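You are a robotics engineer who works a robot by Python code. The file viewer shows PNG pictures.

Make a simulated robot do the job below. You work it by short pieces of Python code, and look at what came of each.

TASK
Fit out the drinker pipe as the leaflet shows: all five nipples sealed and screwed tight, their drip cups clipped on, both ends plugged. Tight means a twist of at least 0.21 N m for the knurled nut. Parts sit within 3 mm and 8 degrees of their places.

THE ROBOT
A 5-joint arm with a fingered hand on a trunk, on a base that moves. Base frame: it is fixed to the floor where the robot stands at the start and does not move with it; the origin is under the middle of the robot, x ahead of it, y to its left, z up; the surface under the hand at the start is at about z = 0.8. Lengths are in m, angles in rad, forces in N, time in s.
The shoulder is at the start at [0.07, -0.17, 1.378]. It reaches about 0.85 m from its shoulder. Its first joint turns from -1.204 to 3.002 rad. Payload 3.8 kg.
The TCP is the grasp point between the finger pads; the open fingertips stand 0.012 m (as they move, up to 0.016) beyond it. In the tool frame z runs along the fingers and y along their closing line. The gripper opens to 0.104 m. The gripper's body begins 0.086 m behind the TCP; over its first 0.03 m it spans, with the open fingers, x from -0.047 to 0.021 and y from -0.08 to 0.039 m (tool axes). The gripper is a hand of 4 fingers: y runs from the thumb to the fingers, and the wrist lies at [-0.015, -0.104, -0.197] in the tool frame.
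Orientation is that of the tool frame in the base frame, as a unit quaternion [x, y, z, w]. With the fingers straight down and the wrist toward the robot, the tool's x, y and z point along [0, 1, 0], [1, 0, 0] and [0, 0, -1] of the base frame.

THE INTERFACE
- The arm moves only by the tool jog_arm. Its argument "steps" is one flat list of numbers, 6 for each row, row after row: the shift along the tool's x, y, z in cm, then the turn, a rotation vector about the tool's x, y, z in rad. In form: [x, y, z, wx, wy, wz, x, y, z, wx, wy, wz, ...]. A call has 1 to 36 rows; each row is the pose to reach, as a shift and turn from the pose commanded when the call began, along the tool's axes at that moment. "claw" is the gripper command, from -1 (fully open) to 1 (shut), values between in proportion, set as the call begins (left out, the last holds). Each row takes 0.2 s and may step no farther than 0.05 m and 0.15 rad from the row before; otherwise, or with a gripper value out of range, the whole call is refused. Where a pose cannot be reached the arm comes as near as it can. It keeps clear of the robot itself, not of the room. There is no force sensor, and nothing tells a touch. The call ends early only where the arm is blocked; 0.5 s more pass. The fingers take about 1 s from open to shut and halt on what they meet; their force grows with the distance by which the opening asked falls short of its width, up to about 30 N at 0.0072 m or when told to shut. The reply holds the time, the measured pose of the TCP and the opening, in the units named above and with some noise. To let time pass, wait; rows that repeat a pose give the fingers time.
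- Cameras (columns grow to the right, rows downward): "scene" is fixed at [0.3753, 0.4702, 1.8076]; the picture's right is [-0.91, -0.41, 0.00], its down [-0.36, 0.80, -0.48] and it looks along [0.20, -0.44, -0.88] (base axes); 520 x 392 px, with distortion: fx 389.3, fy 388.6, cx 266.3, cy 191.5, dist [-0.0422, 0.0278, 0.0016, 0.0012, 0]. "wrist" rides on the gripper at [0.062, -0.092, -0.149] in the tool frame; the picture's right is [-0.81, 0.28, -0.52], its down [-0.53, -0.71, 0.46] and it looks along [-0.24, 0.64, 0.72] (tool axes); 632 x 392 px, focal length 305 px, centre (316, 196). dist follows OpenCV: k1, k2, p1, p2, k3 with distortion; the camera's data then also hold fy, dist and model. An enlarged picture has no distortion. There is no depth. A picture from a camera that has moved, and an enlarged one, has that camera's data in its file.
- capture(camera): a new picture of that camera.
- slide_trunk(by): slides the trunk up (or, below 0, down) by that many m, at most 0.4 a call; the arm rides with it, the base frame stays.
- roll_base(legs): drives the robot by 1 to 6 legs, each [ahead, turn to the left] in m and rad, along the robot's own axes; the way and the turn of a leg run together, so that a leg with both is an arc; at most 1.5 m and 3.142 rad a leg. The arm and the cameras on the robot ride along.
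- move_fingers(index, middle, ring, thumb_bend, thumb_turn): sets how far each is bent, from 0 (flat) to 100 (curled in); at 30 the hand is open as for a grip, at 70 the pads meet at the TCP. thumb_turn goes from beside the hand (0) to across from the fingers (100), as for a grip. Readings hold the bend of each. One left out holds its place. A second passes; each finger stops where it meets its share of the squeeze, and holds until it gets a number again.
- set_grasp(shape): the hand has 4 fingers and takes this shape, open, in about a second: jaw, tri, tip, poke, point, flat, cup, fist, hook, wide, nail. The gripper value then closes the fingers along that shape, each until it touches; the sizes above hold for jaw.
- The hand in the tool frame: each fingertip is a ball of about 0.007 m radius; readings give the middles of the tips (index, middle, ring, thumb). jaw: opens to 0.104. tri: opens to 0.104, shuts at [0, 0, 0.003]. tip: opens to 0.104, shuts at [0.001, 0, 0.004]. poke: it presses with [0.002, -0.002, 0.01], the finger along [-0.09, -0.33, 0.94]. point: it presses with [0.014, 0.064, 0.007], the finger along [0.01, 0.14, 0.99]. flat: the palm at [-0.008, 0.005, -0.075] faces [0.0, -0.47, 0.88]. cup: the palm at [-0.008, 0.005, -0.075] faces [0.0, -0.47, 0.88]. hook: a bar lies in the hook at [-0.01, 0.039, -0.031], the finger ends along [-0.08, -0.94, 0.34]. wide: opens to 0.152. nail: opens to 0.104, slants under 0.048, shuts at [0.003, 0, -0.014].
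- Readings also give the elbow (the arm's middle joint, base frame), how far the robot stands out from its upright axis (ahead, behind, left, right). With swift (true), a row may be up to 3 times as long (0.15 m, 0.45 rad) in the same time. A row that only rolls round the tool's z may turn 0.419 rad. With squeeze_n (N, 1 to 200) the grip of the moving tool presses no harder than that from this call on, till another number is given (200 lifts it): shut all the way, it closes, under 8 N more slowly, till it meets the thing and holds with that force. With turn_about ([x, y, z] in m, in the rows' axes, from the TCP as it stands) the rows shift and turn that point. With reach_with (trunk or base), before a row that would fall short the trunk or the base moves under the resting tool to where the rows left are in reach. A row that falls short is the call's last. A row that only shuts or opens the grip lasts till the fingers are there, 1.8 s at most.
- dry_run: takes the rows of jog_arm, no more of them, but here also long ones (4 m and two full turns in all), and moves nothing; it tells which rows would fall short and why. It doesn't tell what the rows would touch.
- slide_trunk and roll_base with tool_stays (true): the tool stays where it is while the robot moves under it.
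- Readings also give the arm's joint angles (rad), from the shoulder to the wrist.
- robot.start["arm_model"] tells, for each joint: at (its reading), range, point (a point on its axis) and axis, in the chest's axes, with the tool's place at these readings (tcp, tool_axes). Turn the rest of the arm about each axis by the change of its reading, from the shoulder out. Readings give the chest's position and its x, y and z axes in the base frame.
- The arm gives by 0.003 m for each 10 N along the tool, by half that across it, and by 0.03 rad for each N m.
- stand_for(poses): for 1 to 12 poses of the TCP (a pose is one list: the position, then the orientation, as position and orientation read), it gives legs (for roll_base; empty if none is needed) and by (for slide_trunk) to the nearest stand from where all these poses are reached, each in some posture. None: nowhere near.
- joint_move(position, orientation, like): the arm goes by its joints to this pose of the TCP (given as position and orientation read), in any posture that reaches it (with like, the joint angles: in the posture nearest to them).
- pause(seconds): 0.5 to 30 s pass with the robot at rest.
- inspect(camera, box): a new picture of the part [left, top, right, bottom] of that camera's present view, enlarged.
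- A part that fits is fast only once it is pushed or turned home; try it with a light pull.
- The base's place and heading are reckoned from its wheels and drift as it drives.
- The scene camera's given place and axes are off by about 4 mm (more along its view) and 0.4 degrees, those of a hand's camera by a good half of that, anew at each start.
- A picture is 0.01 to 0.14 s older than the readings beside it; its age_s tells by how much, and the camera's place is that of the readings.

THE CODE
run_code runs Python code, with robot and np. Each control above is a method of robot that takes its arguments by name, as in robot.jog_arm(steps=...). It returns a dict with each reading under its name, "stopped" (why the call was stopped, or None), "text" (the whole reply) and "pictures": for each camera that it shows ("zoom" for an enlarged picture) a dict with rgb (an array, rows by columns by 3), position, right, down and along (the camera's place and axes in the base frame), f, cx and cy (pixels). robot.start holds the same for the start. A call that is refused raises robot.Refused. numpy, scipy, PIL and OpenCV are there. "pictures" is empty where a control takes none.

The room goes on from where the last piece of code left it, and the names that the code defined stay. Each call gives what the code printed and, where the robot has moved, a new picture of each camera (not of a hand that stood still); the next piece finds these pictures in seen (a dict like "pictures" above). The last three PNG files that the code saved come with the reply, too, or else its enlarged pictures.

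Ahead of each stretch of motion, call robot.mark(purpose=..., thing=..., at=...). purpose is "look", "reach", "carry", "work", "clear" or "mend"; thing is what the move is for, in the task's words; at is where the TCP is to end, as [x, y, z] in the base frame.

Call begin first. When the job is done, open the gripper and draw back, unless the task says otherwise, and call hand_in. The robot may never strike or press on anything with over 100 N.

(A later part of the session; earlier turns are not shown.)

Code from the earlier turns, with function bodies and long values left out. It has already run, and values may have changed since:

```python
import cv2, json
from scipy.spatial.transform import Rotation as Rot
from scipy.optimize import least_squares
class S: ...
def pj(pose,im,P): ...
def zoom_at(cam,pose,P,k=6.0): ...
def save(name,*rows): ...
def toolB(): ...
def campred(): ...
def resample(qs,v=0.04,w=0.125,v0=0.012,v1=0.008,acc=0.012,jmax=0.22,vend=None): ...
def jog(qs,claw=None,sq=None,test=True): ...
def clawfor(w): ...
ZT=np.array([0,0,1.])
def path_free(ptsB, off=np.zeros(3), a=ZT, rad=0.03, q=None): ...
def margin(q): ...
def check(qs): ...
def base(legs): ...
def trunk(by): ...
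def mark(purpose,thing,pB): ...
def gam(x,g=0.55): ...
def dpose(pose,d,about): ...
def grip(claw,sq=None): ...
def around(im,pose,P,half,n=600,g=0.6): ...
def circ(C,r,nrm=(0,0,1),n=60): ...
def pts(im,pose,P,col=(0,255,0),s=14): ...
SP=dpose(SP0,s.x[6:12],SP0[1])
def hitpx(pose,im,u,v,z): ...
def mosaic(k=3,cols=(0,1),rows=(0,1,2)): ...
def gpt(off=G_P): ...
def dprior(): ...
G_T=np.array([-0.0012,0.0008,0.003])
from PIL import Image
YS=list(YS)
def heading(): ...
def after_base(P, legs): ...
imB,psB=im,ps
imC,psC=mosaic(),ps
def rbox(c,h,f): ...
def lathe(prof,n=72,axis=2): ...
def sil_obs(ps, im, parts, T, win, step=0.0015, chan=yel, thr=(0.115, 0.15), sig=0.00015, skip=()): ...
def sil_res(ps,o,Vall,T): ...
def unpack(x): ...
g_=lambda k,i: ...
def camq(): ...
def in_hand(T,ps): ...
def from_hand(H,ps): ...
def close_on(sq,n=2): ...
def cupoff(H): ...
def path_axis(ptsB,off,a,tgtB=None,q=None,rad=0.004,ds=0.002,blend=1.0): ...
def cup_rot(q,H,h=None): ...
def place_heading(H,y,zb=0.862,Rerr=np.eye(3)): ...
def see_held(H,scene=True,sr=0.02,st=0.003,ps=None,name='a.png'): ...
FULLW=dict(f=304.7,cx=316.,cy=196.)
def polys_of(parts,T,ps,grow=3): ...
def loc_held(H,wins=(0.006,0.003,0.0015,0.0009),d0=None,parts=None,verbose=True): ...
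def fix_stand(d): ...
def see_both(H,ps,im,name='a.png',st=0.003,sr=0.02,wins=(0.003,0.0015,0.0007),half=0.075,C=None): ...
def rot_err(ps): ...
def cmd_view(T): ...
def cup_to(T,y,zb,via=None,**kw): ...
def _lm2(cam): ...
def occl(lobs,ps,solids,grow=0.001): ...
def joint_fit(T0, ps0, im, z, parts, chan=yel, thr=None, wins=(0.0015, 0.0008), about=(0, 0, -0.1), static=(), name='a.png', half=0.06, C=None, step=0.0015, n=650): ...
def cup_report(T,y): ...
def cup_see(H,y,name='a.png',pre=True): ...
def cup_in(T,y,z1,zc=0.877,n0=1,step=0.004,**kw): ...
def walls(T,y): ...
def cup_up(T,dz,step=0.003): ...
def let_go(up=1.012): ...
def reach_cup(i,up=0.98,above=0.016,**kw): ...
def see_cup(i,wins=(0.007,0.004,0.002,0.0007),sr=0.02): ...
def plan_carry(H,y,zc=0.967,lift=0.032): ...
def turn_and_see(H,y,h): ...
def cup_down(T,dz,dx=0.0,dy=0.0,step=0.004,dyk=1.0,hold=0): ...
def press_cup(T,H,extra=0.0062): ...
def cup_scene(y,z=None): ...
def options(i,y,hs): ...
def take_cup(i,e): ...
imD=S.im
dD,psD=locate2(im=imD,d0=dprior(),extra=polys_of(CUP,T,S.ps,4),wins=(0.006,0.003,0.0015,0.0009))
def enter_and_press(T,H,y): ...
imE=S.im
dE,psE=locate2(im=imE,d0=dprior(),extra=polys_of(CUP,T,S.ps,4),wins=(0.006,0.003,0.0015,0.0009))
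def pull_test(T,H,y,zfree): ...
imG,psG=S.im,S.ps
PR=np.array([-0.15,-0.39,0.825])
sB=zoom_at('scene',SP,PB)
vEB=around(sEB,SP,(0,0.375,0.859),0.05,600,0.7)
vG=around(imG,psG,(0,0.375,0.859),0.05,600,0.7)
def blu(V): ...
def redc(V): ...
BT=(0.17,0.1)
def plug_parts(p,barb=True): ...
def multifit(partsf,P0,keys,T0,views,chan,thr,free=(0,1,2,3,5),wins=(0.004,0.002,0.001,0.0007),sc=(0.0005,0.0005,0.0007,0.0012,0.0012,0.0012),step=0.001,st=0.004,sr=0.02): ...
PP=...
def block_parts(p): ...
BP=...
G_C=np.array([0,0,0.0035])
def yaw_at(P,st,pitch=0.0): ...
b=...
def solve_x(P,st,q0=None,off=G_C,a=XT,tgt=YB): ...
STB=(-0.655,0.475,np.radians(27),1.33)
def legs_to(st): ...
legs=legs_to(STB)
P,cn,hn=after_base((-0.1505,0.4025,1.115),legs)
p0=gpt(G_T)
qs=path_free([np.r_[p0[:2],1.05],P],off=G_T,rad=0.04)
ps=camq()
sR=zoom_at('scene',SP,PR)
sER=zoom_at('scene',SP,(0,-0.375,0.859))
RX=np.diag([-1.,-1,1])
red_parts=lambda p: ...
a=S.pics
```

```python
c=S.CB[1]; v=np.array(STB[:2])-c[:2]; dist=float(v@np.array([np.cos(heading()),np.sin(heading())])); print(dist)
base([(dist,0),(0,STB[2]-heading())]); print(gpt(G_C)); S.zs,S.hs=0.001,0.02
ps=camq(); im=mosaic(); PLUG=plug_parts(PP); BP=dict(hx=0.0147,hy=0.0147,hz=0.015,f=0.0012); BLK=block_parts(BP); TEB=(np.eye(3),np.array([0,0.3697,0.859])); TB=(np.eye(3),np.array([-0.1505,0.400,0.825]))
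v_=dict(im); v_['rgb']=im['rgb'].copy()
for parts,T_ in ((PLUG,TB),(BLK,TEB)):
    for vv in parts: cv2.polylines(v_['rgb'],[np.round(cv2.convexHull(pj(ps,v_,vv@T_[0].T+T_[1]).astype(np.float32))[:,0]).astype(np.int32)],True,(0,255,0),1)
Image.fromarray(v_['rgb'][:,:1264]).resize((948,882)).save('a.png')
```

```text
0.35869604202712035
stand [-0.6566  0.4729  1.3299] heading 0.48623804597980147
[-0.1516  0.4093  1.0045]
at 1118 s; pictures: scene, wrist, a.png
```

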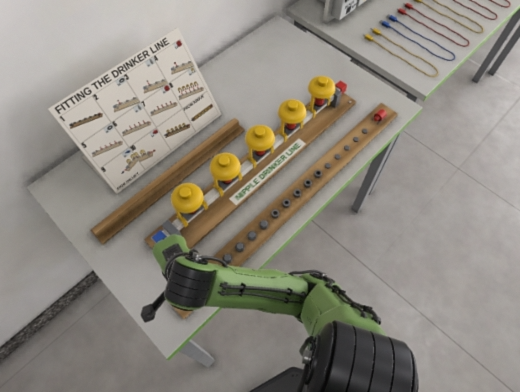

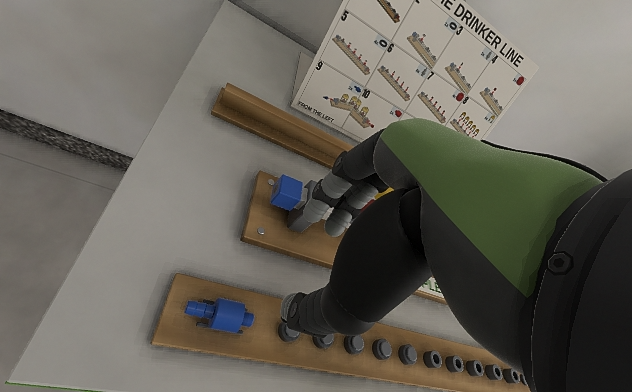

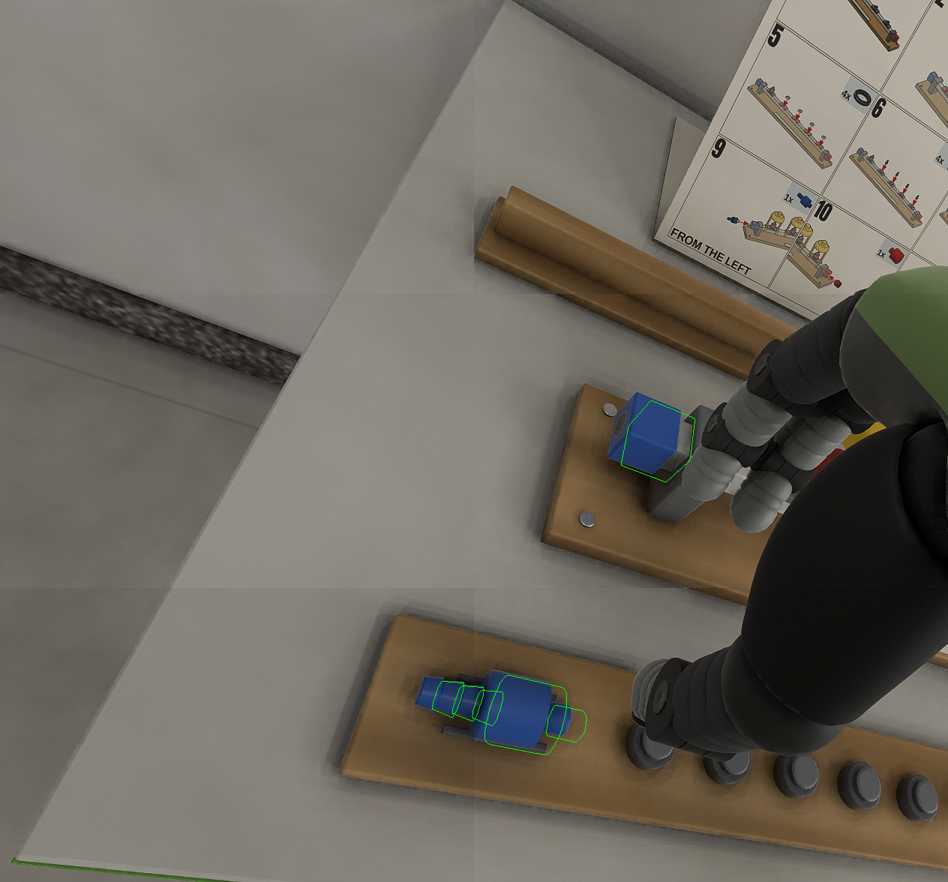

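```python
imH=im; psH0=ps
def woodc(V): return 0.3-(V[...,0]-V[...,2])/(V.sum(-1)+8)
def grayc(V): return (V[...,0]-V[...,2])/(V.sum(-1)+8)
WT=(0.16,0.17); GT=(0.12,0.13)
sW=robot.inspect(camera='scene',box=[70,190,230,311])['pictures']['zoom']; sEB=zoom_at('scene',SP,(0,0.375,0.84))
def boxp(x0,x1,y0,y1,z0,z1,f): return rbox(((x0+x1)/2,(y0+y1)/2,(z0+z1)/2),(abs(x1-x0)/2,abs(y1-y0)/2,abs(z1-z0)/2),f)
def wood_parts(p,s=1): return [boxp(p['bx0'],p['bx1'],s*0.27,s*p['by'],0.80,p['bz'],p['f']),boxp(p['sx0'],p['sx1'],s*0.27,s*p['sy'],0.80,p['sz'],p['f'])]
def screw_parts(p,s=1): return [lathe([(p['r'],0.8152),(p['r'],p['z']-0.0004),(p['r']-0.0005,p['z'])],24)+[x_,s*p['y'],0] for x_ in (p['x0'],p['x1'])]
I3=(np.eye(3),np.zeros(3))
print(np.round(hitpx(psG,vG,35,513,0.817),4),np.round(hitpx(psG,vG,430,248,0.817),4),np.round(hitpx(SP,vEB,65,282,0.815),4),np.round(hitpx(SP,sW,0,0,0.815),4))
for uv in ((543,541),(583,385),(396,616),(342,772)):
    P=hitpx(psH0,imH,uv[0]/0.75,uv[1]/0.75,0.812); print(uv,np.round(P,4))
print(np.round(hitpx(psH0,imH,587/0.75,519/0.75,0.817),4))
```

```text
[-0.0399  0.38    0.817 ] [0.0401 0.3796 0.817 ] [0.0531 0.3986 0.815 ] [0.3372 0.4602 0.815 ]
(543, 541) [-0.058   0.4091  0.812 ]
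(583, 385) [0.0554 0.4088 0.812 ]
(396, 616) [-0.1174  0.4678  0.812 ]
(342, 772) [-0.1845  0.4666  0.812 ]
[-0.039   0.3887  0.817 ]
at 1118 s; pictures: 3354_zoom.png, 3355_zoom.png
```

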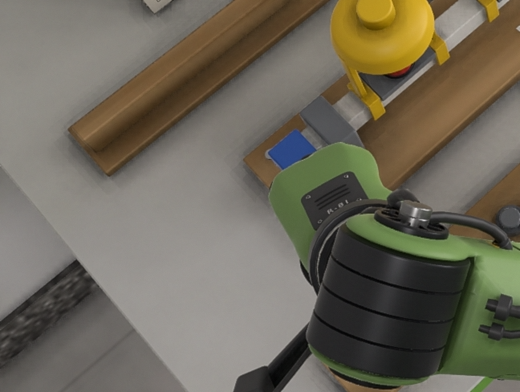

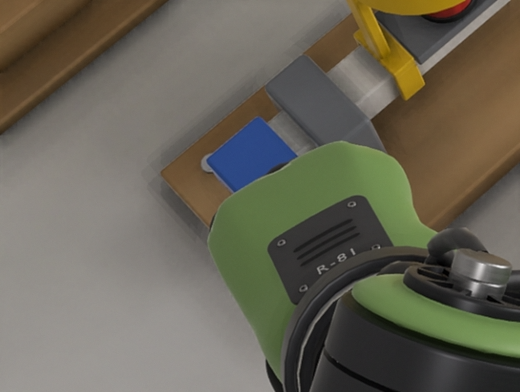

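```python
def groups_fit(groups,views,keys,P0,wins=(0.002,0.001,0.0007),priors=None,step=0.0015):
    # groups: (parts function, channel, thresholds, weight); views: (pose, picture, prior sd or None)
    n=len(keys); nw=[i for i,v in enumerate(views) if v[2] is not None]; ab=[v[3] if len(v)>3 else np.array([0,0.27,0.87]) for v in views]
    def un(x):
        p=dict(P0); p.update({k:P0[k]+x[i] for i,k in enumerate(keys)}); cams=[v[0] for v in views]
        for j,i in enumerate(nw): cams[i]=dpose(views[i][0],x[n+6*j:n+6*j+6],ab[i])
        return p,cams
    x=np.zeros(n+6*len(nw)); sp=np.r_[[0.0015]*n,np.concatenate([views[i][2] for i in nw])]
    for win in wins:
        p,cams=un(x); OB=[]
        for gi,(pf,ch,th,w_) in enumerate(groups):
            for vi,v in enumerate(views):
                parts=pf(p)
                if min(((vv-cams[vi][1])@cams[vi][0])[:,2].min() for vv in parts)<0.02: continue
                o=sil_obs(cams[vi],v[1],parts,I3,win,step=step/w_,chan=ch,thr=th,sig=0.0003 if v[0] is SP else 0.00015)
                if o is not None and len(o['t'])>3: OB.append((gi,vi,o))
        def f(x):
            p,cams=un(x); Va=[np.concatenate(g[0](p)) for g in groups]
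            r=np.concatenate([sil_res(cams[vi],o,Va[gi],I3) for gi,vi,o in OB])/max(win/4,0.0002); return np.r_[np.sign(r)*np.sqrt(np.log1p(r*r))*0.4,x/sp]
        s=least_squares(f,x,x_scale=1e-3,max_nfev=20); x=s.x
    p,cams=un(x); S.sd=np.sqrt(np.diag(np.linalg.inv(s.jac.T@s.jac))); Va=[np.concatenate(g[0](p)) for g in groups]
    print([(gi,vi,len(o['t']),round(float(np.median(np.abs(sil_res(cams[vi],o,Va[gi],I3))))*1e3,2)) for gi,vi,o in OB]); S.OB=OB
    return p,cams,x
LM=dict(bx0=-0.055,bx1=0.055,by=0.400,bz=0.815,sx0=-0.185,sx1=-0.115,sy=0.460,sz=0.810,f=0.001,r=0.0047,z=0.817,x0=-0.04,x1=0.04,y=0.38,ey=0.3697,ex=0.0,ez=0.859,px=-0.1505,py=0.400,pz=0.825)
gr_blue=[(lambda p:wood_parts(p)[:1],woodc,WT,0.4),(lambda p:wood_parts(p)[1:],woodc,WT,0.4),(screw_parts,grayc,GT,1.5),(lambda p:[BLK[0]+[p['ex'],p['ey'],p['ez']]],blu,BT,1),(lambda p:[v+[p['px'],p['py'],p['pz']] for v in PLUG],blu,BT,1)]
psH1=dpose(psH0,np.r_[-0.001,-0.0087,0,0,0,0],toolB()[0]); pr=np.array([0.0005,0.0003,0.0008,0.0015,0.0015,0.0015])
views=[(psH1,imH,np.array([0.005,0.005,0.001,0.002,0.002,0.02]),toolB()[0]),(psG,imG,pr),(psB,imB,pr),(psC,imC,pr),(psD,imD,pr*1.5),(psE,imE,pr*1.5),(SP,sB,None)]
LM,cams,x_=groups_fit(gr_blue,views,['bx0','bx1','by','bz','sx0','sx1','sy','sz','r','z','x0','x1','y','ey','px','py','pz'],LM,wins=(0.003,0.0015,0.0007))
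print({k:round(float(v)*1e3,2) for k,v in LM.items()}); print(np.round(x_[17:].reshape(-1,6)*1e3,2),np.round(S.sd[17:23]*1e3,2))
psH=cams[0]
def show_groups(ps,im,groups,p,vi=0,crop=(0,1176,0,1264),sc=0.75):
    v_=dict(im); v_['rgb']=gam(im['rgb'],0.8).copy()
    for g in groups:
        for vv in g[0](p):
            if ((vv-ps[1])@ps[0])[:,2].min()>0.02: cv2.polylines(v_['rgb'],[np.round((cv2.convexHull(pj(ps,v_,vv).astype(np.float32))[:,0]-.5)*16).astype(np.int32)],True,(0,255,0),1,cv2.LINE_AA,4)
    for gi,v2,o in S.OB:
        if v2==vi:
            for u in o['uv']: cv2.circle(v_['rgb'],(int(u[0]),int(u[1])),2,(255,0,0),-1)
    r_=v_['rgb'][crop[0]:crop[1],crop[2]:crop[3]]; return np.array(Image.fromarray(r_).resize((int(r_.shape[1]*sc),int(r_.shape[0]*sc)),Image.LANCZOS))
zs=zoom_at('wrist',psH,(0,0.3845,0.859),k=6); vs=around(zs,psH,(0,0.3845,0.859),0.025,600,0.6); pts(vs,psH,circ((0,0.3844,0.859),0.0075,(0,1,0),24),s=20)
save('a.png',[show_groups(psH,imH,gr_blue,LM,crop=(400,1176,300,1100),sc=1.0)]); Image.fromarray(vs['rgb']).save('b.png')
```

```text
[(0, 0, 50, 0.06), (0, 1, 67, 0.04), (0, 2, 73, 0.05), (0, 3, 56, 0.05), (0, 4, 56, 0.09), (0, 5, 66, 0.05), (0, 6, 17, 0.13), (1, 0, 95, 0.18), (1, 1, 19, 0.1), (1, 2, 30, 0.02), (1, 3, 16, 0.29), (1, 4, 41, 0.05), (1, 5, 46, 0.03), (1, 6, 116, 0.08), (2, 0, 53, 0.13), (2, 1, 49, 0.07), (2, 2, 35, 0.08), (2, 3, 36, 0.12), (2, 4, 33, 0.09), (2, 5, 43, 0.07), (2, 6, 22, 0.21), (3, 0, 63, 0.09), (3, 1, 70, 0.05), (3, 2, 71, 0.04), (3, 3, 74, 0.05), (3, 4, 43, 0.1), (3, 5, 40, 0.05), (4, 0, 69, 0.11), (4, 4, 60, 0.1), (4, 5, 58, 0.1), (4, 6, 124, 0.09)]
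{'bx0': -54.99, 'bx1': 54.68, 'by': 399.9, 'bz': 814.59, 'sx0': -184.67, 'sx1': -115.24, 'sy': 459.86, 'sz': 809.26, 'f': 1.0, 'r': 4.47, 'z': 817.22, 'x0': -39.88, 'x1': 40.22, 'y': 380.03, 'ey': 370.0, 'ex': 0.0, 'ez': 859.0, 'px': -150.42, 'py': 399.95, 'pz': 824.48}
[[ 0.7   1.17 -0.46  0.25  1.53 -8.8 ]
 [ 0.06  0.07  0.08  0.25 -0.82  0.63]
 [ 0.06 -0.15 -0.03 -0.01  0.3   0.28]
 [ 0.41 -0.01 -0.59 -0.82 -1.07  0.21]
 [ 0.24 -0.06 -0.47 -0.18 -0.22 -0.13]
 [ 0.13 -0.04  0.07  0.56 -0.23  0.15]] [0.26 0.36 0.31 1.72 1.43 0.92]
at 1118 s; pictures: a.png, b.png
```

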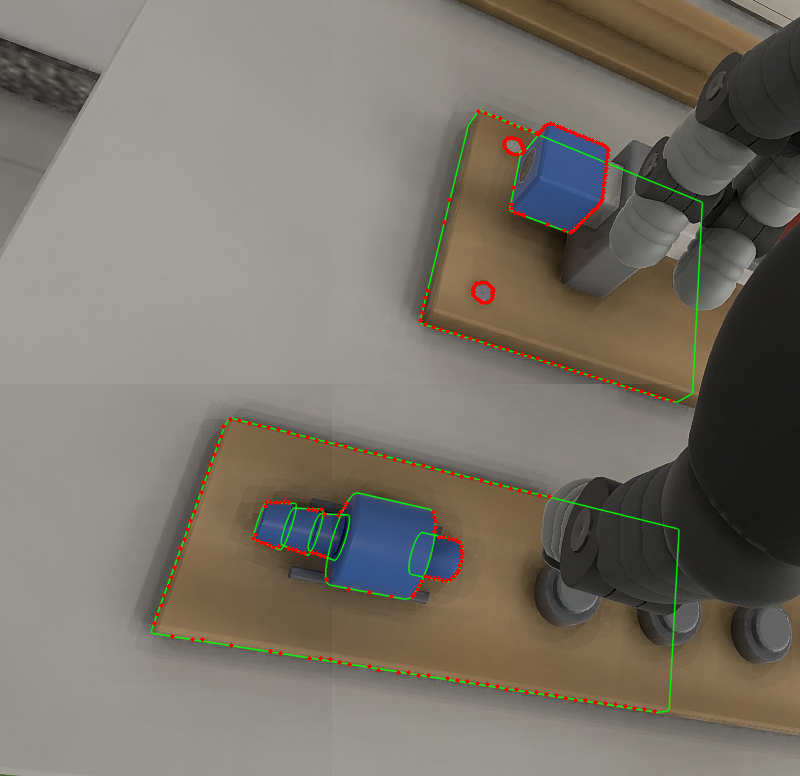

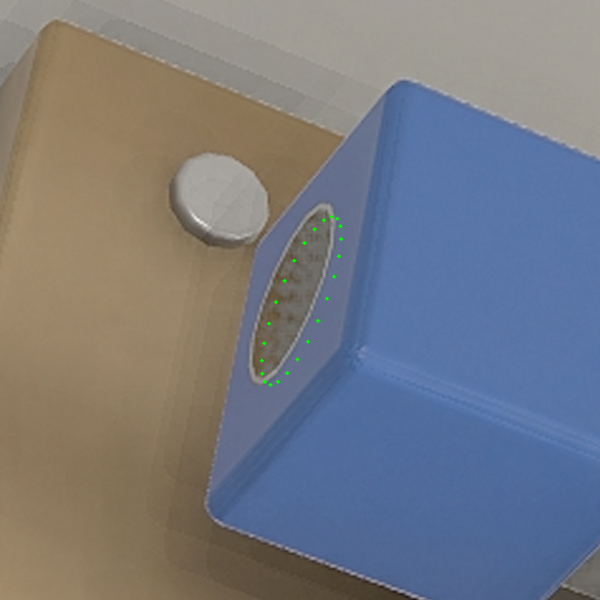

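```python
import inspect as _i
names=['jog','resample','path_free','path_axis','path_pp','shift','grip','close_on','close_full','clawfor','base','trunk','heading','after_base','legs_to','fix_stand','mark','solve_x','margin','check','gpt','toolB','b2c','c2b','camq','campred','dprior','dpose','truetool','in_hand','from_hand','cmd_view']
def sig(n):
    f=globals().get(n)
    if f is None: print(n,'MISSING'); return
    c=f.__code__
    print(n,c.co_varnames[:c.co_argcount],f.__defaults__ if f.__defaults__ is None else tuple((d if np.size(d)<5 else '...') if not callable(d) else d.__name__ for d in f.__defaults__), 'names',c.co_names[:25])
for n in names+['mosaic','zoom_at','around','pts','circ','pj','hitpx','save','blank','ticks','locate2','fitobj','joint_fit','multifit','groups_fit','show_groups','wood_parts','screw_parts','plug_parts','drawsil','cup_scene','ik5','ikn','fk','yaw_at']:
    try: sig(n)
    except Exception as e: print(n,e)
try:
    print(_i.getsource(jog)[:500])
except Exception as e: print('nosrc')
print([k for k in S.__dict__])
```

```text
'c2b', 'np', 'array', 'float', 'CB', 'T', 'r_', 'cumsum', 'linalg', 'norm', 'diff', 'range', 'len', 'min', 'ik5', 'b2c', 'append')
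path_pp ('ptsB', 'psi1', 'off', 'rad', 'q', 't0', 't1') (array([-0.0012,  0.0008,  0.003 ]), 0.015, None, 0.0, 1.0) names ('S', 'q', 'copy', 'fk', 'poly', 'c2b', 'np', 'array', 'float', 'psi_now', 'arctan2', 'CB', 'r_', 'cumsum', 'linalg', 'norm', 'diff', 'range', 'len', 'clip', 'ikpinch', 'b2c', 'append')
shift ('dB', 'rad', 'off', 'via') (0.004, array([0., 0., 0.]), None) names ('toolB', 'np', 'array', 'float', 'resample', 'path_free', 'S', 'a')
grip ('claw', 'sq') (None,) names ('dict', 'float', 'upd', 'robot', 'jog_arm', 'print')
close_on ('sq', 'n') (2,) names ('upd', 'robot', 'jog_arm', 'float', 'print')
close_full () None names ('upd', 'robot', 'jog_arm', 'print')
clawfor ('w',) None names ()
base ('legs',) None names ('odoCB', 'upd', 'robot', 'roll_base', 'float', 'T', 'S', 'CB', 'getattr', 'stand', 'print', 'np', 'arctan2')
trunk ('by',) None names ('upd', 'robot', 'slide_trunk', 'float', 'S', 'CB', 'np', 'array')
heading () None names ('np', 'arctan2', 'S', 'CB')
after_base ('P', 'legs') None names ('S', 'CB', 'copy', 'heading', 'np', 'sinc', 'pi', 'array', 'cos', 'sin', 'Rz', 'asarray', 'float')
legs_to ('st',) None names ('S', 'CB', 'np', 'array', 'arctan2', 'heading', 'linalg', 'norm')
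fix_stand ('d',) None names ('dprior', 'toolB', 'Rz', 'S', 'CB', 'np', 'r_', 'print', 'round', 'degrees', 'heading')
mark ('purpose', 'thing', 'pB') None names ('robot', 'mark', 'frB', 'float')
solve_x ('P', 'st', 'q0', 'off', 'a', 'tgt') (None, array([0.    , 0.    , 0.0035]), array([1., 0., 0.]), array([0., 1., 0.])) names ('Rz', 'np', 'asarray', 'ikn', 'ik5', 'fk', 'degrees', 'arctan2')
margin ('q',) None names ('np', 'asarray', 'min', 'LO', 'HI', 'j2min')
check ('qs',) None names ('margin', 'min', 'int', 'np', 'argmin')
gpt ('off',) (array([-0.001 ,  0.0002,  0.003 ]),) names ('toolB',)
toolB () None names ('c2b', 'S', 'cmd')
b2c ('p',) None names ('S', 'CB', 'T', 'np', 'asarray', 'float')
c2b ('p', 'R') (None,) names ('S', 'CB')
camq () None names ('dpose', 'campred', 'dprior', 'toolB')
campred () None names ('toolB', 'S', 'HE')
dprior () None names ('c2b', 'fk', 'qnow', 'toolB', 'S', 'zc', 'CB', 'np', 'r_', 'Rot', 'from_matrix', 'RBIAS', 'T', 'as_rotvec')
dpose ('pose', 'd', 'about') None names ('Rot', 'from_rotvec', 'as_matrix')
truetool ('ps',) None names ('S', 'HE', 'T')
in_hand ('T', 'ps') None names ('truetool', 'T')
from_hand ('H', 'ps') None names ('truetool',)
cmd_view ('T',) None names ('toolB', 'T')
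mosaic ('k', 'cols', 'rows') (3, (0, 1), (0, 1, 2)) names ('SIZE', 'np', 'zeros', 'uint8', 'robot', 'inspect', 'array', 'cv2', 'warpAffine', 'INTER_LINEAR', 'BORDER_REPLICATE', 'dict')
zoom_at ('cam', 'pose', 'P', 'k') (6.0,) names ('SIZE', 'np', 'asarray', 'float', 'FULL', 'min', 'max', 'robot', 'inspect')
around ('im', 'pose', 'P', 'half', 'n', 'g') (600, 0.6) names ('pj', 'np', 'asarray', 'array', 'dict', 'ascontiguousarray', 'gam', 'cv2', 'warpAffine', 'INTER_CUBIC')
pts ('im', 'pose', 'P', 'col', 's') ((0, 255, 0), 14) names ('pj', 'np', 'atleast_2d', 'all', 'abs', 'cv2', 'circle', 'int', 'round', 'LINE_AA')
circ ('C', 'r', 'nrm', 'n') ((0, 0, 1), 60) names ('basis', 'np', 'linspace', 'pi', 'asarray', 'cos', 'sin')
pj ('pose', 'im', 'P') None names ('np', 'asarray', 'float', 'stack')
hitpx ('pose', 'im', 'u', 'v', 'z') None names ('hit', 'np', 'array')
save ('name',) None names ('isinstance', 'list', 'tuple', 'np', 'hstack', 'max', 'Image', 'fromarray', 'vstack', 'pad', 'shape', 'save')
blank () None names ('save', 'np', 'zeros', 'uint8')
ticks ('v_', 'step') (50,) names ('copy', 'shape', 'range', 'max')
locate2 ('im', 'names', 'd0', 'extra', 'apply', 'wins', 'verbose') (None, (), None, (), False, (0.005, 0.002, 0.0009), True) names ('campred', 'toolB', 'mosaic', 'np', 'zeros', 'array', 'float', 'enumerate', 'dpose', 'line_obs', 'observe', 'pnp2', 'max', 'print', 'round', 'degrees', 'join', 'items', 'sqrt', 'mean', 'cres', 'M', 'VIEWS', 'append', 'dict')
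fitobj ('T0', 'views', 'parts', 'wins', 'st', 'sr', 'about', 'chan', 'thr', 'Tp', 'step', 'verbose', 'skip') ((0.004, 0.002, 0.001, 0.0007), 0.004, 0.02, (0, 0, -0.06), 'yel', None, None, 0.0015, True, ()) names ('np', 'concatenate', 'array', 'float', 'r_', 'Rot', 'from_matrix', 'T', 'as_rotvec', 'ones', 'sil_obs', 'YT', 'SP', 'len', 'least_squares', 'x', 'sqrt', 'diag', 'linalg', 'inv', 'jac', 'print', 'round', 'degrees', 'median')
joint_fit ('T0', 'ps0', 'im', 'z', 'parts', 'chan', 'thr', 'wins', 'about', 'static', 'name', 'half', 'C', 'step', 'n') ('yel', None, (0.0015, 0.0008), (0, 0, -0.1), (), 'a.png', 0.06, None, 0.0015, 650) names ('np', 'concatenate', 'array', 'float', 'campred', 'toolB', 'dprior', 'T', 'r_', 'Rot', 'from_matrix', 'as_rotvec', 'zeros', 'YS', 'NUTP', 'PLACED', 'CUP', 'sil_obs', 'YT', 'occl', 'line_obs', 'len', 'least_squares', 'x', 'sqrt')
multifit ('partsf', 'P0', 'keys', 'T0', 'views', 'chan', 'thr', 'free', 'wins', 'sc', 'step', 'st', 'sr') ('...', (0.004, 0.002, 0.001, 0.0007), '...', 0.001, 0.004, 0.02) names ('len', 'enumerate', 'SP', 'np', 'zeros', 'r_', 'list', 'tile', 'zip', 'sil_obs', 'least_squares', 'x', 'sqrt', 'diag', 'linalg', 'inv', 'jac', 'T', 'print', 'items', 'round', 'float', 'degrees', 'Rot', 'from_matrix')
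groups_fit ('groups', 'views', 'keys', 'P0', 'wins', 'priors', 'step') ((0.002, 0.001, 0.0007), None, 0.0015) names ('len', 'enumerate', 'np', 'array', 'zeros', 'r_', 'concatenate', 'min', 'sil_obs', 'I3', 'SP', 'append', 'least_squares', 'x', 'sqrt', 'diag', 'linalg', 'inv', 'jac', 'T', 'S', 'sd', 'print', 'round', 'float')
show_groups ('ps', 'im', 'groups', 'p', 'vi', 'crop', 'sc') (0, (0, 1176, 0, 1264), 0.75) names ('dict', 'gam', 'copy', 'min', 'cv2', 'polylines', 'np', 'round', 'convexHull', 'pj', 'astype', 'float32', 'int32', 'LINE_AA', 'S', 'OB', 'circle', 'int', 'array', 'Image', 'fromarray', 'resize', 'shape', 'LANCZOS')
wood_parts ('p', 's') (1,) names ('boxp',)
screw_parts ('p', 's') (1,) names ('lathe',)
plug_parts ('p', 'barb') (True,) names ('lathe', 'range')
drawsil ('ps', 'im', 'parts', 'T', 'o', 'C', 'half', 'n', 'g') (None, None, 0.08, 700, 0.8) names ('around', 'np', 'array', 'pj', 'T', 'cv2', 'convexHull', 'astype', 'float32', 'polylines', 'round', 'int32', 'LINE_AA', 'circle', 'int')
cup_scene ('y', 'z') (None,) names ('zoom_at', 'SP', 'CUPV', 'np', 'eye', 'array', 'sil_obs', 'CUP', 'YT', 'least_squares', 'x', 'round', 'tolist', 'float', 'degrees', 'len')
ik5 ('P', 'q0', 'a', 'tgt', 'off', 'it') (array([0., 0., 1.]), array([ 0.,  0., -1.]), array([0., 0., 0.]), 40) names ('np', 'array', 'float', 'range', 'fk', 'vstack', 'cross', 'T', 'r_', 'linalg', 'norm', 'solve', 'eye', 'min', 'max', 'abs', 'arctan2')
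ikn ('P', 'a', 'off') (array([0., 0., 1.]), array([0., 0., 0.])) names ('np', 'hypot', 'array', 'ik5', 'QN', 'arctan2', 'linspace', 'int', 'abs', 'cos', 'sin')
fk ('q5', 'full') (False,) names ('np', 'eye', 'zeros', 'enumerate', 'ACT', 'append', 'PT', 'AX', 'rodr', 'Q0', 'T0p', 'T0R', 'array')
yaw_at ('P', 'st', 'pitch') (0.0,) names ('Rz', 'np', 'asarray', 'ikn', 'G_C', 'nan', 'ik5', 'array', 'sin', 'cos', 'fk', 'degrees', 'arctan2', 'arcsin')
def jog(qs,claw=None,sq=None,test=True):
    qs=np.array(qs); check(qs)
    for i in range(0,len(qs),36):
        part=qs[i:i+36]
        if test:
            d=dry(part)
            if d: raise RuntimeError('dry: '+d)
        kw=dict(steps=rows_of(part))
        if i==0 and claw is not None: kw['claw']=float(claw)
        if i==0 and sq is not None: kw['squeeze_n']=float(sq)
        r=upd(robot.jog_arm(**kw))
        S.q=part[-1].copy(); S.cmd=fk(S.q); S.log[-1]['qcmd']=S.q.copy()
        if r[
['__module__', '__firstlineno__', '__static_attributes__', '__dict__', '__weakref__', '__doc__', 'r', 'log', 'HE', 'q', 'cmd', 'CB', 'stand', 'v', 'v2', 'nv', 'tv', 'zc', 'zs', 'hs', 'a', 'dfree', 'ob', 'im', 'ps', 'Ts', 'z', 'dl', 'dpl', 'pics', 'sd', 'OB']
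at 1118 s; pictures: none, as the robot has not moved
```

```python
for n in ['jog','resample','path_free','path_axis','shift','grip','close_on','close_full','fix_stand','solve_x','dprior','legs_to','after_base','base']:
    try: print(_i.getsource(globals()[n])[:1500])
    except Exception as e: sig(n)
```

```text
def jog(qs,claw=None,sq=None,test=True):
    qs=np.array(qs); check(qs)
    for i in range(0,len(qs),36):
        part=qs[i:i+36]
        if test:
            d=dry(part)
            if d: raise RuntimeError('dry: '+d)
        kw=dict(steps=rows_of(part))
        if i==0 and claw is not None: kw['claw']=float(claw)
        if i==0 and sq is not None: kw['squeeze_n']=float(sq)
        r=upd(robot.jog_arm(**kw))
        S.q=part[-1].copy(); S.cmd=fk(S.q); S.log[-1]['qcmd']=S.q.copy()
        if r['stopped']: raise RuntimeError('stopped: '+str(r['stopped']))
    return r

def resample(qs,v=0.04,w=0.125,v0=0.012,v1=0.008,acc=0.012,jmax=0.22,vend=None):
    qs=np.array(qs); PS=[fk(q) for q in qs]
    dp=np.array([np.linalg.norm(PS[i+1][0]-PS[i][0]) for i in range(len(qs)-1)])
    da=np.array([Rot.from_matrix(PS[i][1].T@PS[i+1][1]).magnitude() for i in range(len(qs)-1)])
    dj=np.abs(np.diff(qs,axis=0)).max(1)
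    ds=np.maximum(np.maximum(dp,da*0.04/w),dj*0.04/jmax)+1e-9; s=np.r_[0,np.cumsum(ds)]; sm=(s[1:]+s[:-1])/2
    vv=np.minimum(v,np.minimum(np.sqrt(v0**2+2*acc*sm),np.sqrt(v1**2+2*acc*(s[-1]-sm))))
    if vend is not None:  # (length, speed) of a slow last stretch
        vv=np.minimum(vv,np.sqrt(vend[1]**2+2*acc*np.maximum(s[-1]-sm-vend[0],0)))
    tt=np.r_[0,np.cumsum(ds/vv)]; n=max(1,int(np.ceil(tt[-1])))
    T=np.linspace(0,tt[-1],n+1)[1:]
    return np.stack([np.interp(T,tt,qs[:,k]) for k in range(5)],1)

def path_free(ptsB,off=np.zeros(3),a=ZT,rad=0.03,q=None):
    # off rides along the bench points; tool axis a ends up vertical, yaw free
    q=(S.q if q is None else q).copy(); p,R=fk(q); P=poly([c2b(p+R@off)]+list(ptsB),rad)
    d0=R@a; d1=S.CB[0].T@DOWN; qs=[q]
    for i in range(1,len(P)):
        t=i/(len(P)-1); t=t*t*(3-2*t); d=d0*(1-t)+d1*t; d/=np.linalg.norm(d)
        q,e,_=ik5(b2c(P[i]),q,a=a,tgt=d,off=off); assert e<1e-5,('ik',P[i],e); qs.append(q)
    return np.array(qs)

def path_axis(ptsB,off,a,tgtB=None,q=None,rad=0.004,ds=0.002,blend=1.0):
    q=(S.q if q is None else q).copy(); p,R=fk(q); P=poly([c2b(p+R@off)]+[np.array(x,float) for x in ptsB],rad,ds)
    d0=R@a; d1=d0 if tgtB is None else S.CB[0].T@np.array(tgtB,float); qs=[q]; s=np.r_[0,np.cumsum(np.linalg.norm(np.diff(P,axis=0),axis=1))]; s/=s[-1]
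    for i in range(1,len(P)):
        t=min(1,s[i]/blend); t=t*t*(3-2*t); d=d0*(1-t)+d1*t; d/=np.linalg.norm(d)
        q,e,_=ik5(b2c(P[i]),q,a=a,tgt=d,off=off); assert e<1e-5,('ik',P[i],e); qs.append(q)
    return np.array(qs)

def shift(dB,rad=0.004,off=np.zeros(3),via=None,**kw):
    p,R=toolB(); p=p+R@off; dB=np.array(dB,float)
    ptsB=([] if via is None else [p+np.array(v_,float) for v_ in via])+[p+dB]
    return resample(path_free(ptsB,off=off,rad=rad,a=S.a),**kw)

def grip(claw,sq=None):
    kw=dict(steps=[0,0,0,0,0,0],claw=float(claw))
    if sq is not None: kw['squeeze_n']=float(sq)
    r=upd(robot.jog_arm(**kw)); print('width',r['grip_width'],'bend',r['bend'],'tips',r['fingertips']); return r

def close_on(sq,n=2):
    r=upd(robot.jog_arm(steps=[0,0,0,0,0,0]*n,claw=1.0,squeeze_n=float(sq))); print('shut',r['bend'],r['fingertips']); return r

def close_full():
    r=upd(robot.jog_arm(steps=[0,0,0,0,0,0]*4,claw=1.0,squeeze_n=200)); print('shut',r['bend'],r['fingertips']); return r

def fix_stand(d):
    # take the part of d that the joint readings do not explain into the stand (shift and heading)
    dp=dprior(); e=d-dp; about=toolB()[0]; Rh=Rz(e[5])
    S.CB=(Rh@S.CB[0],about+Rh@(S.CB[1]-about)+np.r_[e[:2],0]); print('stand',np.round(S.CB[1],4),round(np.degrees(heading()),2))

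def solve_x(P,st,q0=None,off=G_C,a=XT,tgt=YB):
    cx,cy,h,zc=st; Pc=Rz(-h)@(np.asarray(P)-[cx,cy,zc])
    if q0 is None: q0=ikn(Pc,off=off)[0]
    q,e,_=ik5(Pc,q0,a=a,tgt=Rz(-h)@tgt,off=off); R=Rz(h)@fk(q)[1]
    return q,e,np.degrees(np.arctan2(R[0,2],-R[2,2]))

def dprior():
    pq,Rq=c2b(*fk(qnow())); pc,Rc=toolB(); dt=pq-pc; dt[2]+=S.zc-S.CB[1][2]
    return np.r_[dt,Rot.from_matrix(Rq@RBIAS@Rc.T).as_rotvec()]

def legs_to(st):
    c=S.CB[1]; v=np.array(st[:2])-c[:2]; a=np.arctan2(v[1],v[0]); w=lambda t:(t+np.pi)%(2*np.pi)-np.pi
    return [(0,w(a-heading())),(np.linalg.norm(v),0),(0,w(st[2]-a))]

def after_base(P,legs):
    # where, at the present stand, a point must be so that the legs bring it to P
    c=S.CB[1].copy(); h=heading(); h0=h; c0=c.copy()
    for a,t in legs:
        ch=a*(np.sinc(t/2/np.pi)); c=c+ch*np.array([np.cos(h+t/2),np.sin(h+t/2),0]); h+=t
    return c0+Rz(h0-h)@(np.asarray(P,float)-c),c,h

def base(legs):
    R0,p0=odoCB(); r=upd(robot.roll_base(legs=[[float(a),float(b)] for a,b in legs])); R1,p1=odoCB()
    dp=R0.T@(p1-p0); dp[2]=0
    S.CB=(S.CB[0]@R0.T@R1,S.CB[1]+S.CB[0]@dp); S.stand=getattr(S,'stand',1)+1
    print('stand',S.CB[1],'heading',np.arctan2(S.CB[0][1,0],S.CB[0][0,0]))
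at 1118 s; pictures: none, as the robot has not moved
```

```python
for n in ['mosaic','zoom_at','around','fitobj','groups_fit','show_groups','plug_parts','wood_parts','sil_obs','save']:
    sig(n)
print(PP); print(PLUG if np.size(PLUG)<3 else type(PLUG)); print(LM); print(type(gr_blue))
a=robot.capture(camera='wrist')['pictures']['wrist']['rgb']; b=robot.capture(camera='scene')['pictures']['scene']['rgb']
from PIL import Image
Image.fromarray(np.hstack([a,b])).save('a.png')
print(toolB(), psH)
```

```text
mosaic ('k', 'cols', 'rows') (3, (0, 1), (0, 1, 2)) names ('SIZE', 'np', 'zeros', 'uint8', 'robot', 'inspect', 'array', 'cv2', 'warpAffine', 'INTER_LINEAR', 'BORDER_REPLICATE', 'dict')
zoom_at ('cam', 'pose', 'P', 'k') (6.0,) names ('SIZE', 'np', 'asarray', 'float', 'FULL', 'min', 'max', 'robot', 'inspect')
around ('im', 'pose', 'P', 'half', 'n', 'g') (600, 0.6) names ('pj', 'np', 'asarray', 'array', 'dict', 'ascontiguousarray', 'gam', 'cv2', 'warpAffine', 'INTER_CUBIC')
fitobj ('T0', 'views', 'parts', 'wins', 'st', 'sr', 'about', 'chan', 'thr', 'Tp', 'step', 'verbose', 'skip') ((0.004, 0.002, 0.001, 0.0007), 0.004, 0.02, (0, 0, -0.06), 'yel', None, None, 0.0015, True, ()) names ('np', 'concatenate', 'array', 'float', 'r_', 'Rot', 'from_matrix', 'T', 'as_rotvec', 'ones', 'sil_obs', 'YT', 'SP', 'len', 'least_squares', 'x', 'sqrt', 'diag', 'linalg', 'inv', 'jac', 'print', 'round', 'degrees', 'median')
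groups_fit ('groups', 'views', 'keys', 'P0', 'wins', 'priors', 'step') ((0.002, 0.001, 0.0007), None, 0.0015) names ('len', 'enumerate', 'np', 'array', 'zeros', 'r_', 'concatenate', 'min', 'sil_obs', 'I3', 'SP', 'append', 'least_squares', 'x', 'sqrt', 'diag', 'linalg', 'inv', 'jac', 'T', 'S', 'sd', 'print', 'round', 'float')
show_groups ('ps', 'im', 'groups', 'p', 'vi', 'crop', 'sc') (0, (0, 1176, 0, 1264), 0.75) names ('dict', 'gam', 'copy', 'min', 'cv2', 'polylines', 'np', 'round', 'convexHull', 'pj', 'astype', 'float32', 'int32', 'LINE_AA', 'S', 'OB', 'circle', 'int', 'array', 'Image', 'fromarray', 'resize', 'shape', 'LANCZOS')
plug_parts ('p', 'barb') (True,) names ('lathe', 'range')
wood_parts ('p', 's') (1,) names ('boxp',)
sil_obs ('ps', 'im', 'parts', 'T', 'win', 'step', 'chan', 'thr', 'sig', 'skip') (0.0015, 'yel', (0.115, 0.15), 0.00015, ()) names ('T', 'np', 'cumsum', 'len', 'pj', 'float', 'concatenate', 'mean', 'shape', 'cv2', 'convexHull', 'astype', 'float32', 'enumerate', 'zip', 'roll', 'linalg', 'norm', 'r_', 'arange', 'clip', 'searchsorted', 'stack', 'sign', 'sum')
save ('name',) None names ('isinstance', 'list', 'tuple', 'np', 'hstack', 'max', 'Image', 'fromarray', 'vstack', 'pad', 'shape', 'save')
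{'rb': np.float64(0.014952446880449239), 'hb': np.float64(0.013997362346869142), 'fb': 0.001, 'rs': np.float64(0.006970229538305885), 'ls': np.float64(0.01382308185960109), 'ch': np.float64(0.001394763154226602), 'r1': np.float64(0.007379565969712451), 'r2': np.float64(0.005889243939870429), 'lb': np.float64(0.009021527037984662)}
Traceback (most recent call last):
  File "code238", line 3, in <module>
    print(PP); print(PLUG if np.size(PLUG)<3 else type(PLUG)); print(LM); print(type(gr_blue))
                             ~~~~~~~^^^^^^
ValueError: setting an array element with a sequence. The requested array has an inhomogeneous shape after 1 dimensions. The detected shape was (5,) + inhomogeneous part.
at 1118 s; pictures: none, as the robot has not moved
```

```python
print({k:np.round(v,4) for k,v in LM.items()}); print(type(gr_blue))
a=robot.capture(camera='wrist')['pictures']['wrist']['rgb']; b=robot.capture(camera='scene')['pictures']['scene']['rgb']
from PIL import Image
Image.fromarray(np.hstack([a,b])).save('a.png')
print(toolB(), psH)
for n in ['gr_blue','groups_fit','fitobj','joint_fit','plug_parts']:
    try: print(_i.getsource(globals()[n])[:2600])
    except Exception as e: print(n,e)
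```

```text
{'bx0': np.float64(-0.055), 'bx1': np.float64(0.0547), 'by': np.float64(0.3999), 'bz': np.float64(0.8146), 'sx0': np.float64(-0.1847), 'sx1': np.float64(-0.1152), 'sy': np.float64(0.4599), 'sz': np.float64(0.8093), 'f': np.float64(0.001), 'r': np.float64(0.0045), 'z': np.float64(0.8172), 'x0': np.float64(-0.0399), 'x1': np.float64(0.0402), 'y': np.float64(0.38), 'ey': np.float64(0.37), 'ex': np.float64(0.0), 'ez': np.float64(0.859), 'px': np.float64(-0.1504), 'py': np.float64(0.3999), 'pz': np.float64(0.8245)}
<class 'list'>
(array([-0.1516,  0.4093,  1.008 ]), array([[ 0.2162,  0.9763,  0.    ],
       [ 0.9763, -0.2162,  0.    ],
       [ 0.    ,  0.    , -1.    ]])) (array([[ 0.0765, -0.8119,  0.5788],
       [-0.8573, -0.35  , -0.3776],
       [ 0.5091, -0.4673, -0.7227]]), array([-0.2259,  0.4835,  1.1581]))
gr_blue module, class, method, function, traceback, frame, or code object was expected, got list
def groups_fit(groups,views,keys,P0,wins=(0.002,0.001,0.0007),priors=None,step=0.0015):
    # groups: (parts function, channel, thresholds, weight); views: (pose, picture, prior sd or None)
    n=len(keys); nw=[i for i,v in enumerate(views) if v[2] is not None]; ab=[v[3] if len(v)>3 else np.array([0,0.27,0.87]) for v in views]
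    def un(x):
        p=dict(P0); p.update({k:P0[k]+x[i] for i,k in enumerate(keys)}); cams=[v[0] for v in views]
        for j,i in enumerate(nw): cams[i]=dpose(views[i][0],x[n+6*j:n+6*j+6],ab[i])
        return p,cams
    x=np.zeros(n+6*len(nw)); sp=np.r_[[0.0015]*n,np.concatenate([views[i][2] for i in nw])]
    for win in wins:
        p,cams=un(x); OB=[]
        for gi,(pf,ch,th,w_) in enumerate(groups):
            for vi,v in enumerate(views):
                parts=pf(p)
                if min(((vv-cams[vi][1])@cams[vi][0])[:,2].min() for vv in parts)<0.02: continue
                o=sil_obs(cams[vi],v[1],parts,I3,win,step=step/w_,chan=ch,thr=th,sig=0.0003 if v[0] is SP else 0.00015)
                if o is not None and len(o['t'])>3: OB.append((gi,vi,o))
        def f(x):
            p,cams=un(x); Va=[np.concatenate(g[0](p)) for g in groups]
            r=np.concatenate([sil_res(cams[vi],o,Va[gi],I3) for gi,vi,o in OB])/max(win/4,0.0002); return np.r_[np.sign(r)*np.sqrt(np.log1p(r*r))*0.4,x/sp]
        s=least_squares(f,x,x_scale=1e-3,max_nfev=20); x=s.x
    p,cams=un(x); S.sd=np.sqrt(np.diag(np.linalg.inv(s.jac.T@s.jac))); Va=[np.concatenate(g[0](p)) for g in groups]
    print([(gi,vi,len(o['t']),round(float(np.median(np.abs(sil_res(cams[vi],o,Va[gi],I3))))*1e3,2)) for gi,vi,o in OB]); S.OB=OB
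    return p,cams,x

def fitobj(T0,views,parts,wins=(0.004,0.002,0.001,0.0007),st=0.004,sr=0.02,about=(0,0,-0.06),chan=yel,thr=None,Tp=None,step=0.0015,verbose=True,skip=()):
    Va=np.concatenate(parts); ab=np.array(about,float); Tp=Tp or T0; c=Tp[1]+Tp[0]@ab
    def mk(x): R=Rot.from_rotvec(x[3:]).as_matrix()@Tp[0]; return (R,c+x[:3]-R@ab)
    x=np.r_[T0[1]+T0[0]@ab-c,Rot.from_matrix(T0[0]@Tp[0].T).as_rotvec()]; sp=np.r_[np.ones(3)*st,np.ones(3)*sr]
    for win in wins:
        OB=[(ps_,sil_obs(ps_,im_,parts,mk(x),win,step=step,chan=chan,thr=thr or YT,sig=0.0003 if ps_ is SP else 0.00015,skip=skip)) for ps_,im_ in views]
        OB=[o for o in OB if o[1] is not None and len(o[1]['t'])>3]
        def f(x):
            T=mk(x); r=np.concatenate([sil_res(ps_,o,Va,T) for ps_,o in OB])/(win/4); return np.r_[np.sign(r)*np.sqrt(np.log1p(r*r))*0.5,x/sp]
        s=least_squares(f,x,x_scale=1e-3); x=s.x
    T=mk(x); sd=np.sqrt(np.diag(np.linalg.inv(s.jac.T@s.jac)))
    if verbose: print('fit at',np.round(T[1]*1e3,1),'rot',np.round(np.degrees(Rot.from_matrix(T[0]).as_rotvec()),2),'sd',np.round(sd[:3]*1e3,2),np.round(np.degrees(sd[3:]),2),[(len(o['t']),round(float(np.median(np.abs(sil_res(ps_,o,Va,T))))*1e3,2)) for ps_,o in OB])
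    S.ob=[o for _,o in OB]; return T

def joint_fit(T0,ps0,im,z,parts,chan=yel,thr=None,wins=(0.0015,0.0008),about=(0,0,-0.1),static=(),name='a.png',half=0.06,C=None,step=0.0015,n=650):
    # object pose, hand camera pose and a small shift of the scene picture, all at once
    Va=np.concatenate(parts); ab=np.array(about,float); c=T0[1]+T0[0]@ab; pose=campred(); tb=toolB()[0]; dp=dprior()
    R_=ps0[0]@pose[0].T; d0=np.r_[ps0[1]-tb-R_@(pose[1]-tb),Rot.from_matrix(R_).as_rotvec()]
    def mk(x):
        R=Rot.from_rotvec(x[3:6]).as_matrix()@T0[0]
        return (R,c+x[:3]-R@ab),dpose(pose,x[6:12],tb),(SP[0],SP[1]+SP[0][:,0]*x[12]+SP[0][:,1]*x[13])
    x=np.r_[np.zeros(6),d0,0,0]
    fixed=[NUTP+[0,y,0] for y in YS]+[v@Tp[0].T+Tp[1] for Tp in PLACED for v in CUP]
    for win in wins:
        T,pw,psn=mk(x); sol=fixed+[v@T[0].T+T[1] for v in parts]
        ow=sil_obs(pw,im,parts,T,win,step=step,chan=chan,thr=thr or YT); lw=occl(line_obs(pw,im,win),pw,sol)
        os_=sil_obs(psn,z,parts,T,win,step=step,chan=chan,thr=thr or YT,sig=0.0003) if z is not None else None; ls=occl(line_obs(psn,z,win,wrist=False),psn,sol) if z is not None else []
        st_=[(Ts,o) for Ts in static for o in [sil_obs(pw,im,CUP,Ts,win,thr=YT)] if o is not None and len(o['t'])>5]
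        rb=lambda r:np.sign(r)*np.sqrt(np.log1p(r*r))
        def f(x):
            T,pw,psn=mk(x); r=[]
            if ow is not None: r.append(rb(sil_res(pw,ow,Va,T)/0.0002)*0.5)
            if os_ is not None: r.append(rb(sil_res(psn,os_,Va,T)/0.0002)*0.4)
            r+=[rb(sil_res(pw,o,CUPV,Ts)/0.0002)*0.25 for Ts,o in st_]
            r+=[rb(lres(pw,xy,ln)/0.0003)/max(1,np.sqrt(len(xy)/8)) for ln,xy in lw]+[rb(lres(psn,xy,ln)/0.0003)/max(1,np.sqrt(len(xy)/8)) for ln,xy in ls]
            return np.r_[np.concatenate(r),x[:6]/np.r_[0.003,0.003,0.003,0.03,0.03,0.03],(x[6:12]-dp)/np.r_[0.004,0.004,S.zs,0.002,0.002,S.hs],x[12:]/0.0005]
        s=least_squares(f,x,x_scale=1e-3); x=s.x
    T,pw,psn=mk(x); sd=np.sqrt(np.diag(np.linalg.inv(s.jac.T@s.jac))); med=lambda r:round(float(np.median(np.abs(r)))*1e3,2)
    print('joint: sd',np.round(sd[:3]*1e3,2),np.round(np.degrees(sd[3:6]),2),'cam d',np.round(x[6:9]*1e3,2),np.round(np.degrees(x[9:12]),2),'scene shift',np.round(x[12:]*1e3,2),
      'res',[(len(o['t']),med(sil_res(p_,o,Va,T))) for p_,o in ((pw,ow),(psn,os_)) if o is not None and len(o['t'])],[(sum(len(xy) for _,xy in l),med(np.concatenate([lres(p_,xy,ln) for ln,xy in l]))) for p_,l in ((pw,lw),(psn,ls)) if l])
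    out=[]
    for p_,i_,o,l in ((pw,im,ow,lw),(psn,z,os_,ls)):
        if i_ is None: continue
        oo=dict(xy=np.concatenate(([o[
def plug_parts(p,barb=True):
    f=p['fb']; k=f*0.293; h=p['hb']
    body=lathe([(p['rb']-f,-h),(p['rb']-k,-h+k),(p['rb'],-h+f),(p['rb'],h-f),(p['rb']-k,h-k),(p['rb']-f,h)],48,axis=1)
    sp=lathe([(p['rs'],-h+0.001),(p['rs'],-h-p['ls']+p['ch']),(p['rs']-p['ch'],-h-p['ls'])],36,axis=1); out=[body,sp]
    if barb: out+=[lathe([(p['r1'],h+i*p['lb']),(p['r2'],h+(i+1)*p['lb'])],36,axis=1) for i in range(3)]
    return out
at 1118 s; pictures: a.png
```

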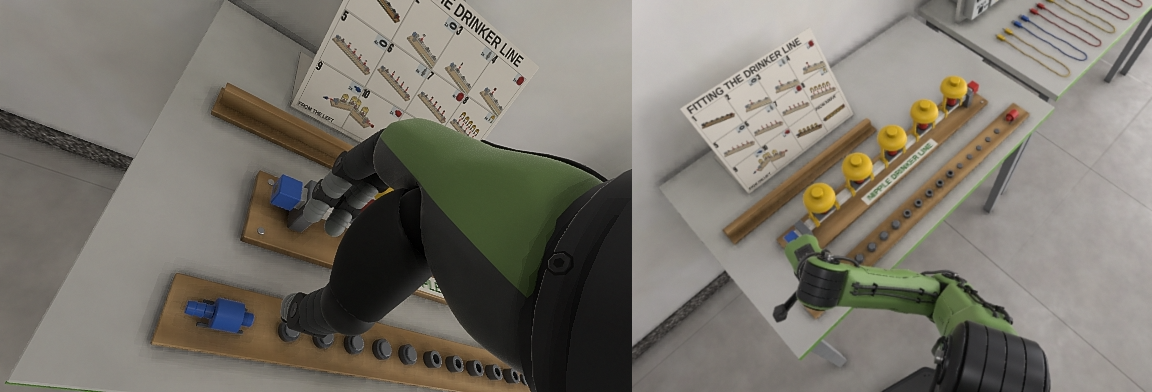

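```python
imH2=mosaic()
print([ (g[0].__name__,g[1].__name__,g[2],g[3]) for g in gr_blue])
p_,cams_,x_=groups_fit(gr_blue,[(psH,imH2,np.r_[0.002,0.002,0.001,0.002,0.002,0.01],toolB()[0])],['px','py','pz'],LM)
print(np.round(x_*1e3,2)); psH2=cams_[0]
z1=zoom_at('wrist',psH2,[0,0.385,0.859],6); z2=zoom_at('wrist',psH2,[-0.15,0.40,0.825],5)
print(z1.keys())
save('a.png',around(z1,psH2,[0,0.385,0.859],0.035,650)['rgb'],around(z2,psH2,[-0.15,0.405,0.825],0.045,650)['rgb'])
```

```text
[('<lambda>', 'woodc', (0.16, 0.17), 0.4), ('<lambda>', 'woodc', (0.16, 0.17), 0.4), ('screw_parts', 'grayc', (0.12, 0.13), 1.5), ('<lambda>', 'blu', (0.17, 0.1), 1), ('<lambda>', 'blu', (0.17, 0.1), 1)]
[(0, 0, 50, 0.1), (1, 0, 91, 0.17), (2, 0, 53, 0.11), (3, 0, 64, 0.1), (4, 0, 69, 0.12)]
[ 0.09 -0.05 -0.43  0.08  0.02 -0.03 -0.02  0.22 -0.23]
dict_keys(['position', 'right', 'down', 'along', 'f', 'cx', 'cy', 'age_s', 'rgb'])
at 1118 s; pictures: a.png
```

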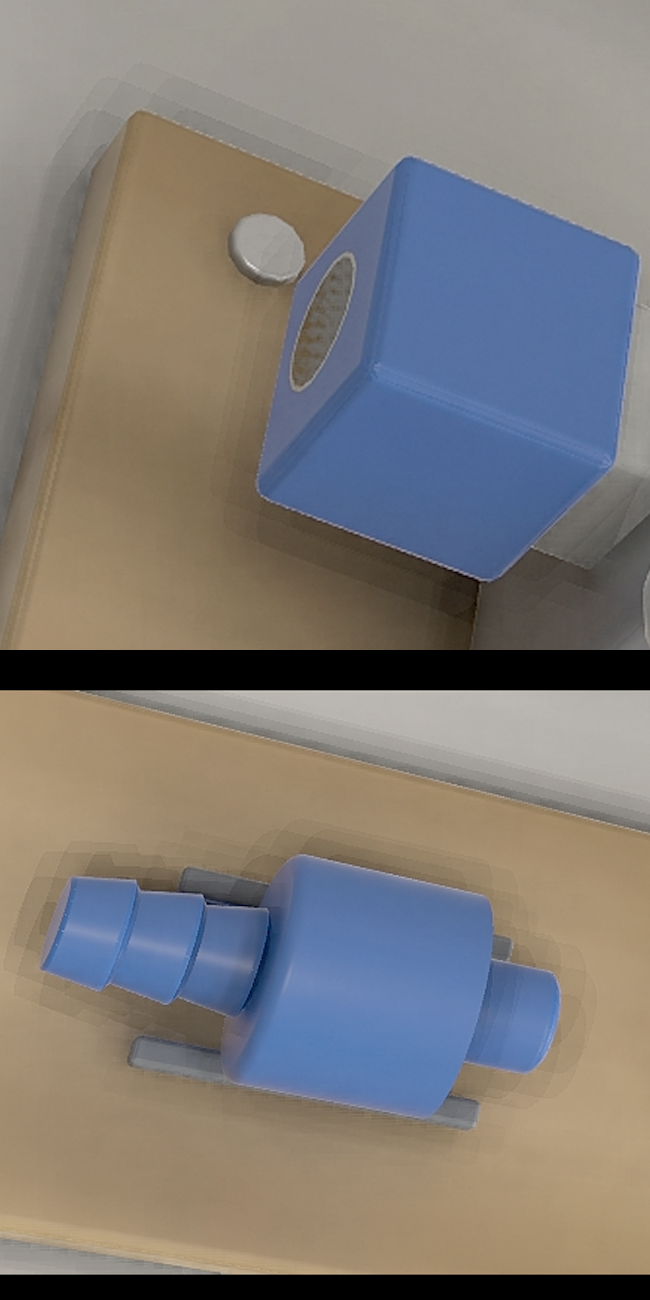

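```python
def dof(ps):
    pose=campred(); tb=toolB()[0]; R_=ps[0]@pose[0].T
    return np.r_[ps[1]-tb-R_@(pose[1]-tb),Rot.from_matrix(R_).as_rotvec()]
d=dof(psH2); print('d',np.round(d[:3]*1e3,2),np.round(np.degrees(d[3:]),2)); dp=dprior(); print('dp',np.round(dp[:3]*1e3,2),np.round(np.degrees(dp[3:]),2))
fix_stand(d)
d=dof(psH2); print('d after',np.round(d[:3]*1e3,2),np.round(np.degrees(d[3:]),2))
print(S.r['fingertips'],S.r['bend'],S.r['grip_width'])
st=(S.CB[1][0],S.CB[1][1],heading(),S.CB[1][2]); print(st,S.zc)
for P in [(-0.1504,0.4025,0.8245),(-0.1504,0.4025,0.86),(-0.07,0.42,0.89),(0,0.425,0.859),(0,0.4015,0.859),(0,0.395,0.859)]:
    q,e,pit=solve_x(P,st); print(P,np.round(q,3),e,round(pit,2),margin(q))
```

```text
d [ 1.98 -6.5   0.98] [ 0.6  -0.58 -0.82]
dp [2.27 1.02 1.48] [ 0.59 -0.68 -0.3 ]
stand [-0.6563  0.47    1.3299] 27.34
d after [2.27 1.02 0.98] [ 0.6  -0.58 -0.3 ]
[[0.0095, 0.0314, 0.0039], [-0.0087, 0.0305, 0.0043], [-0.0249, -0.0071, -0.0564], [-0.0006, -0.0327, 0.0029]] [51.0, 51.0, 95.0, 50.0, 100.0] 0.048
(np.float64(-0.6563125119590046), np.float64(0.4699702819635251), np.float64(0.4772029206054491), np.float64(1.3299112399708708)) 1.3292
(-0.1504, 0.4025, 0.8245) [-0.18   0.351  1.933 -1.23   0.634] 8.402993391118244e-12 -2.12 0.5114103628829703
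(-0.1504, 0.4025, 0.86) [-0.189  0.385  2.05  -1.308  0.659] 4.7193384751844705e-12 0.07 0.4630282921494113
(-0.07, 0.42, 0.89) [ 0.026  0.38   1.899 -1.292  0.593] 1.508120561756102e-09 4.61 0.5402269139452681
(0, 0.425, 0.859) [ 0.2    0.353  1.556 -1.099  0.525] 3.5595390067844688e-09 5.46 0.5125968011857491
(0, 0.4015, 0.859) [ 0.13   0.408  1.592 -1.013  0.576] 5.816808217196225e-13 9.31 0.5679602686788103
(0, 0.395, 0.859) [ 0.112  0.424  1.599 -0.99   0.59 ] 1.3386536804693716e-12 10.25 0.5837279550048575
at 1118 s; pictures: none, as the robot has not moved
```

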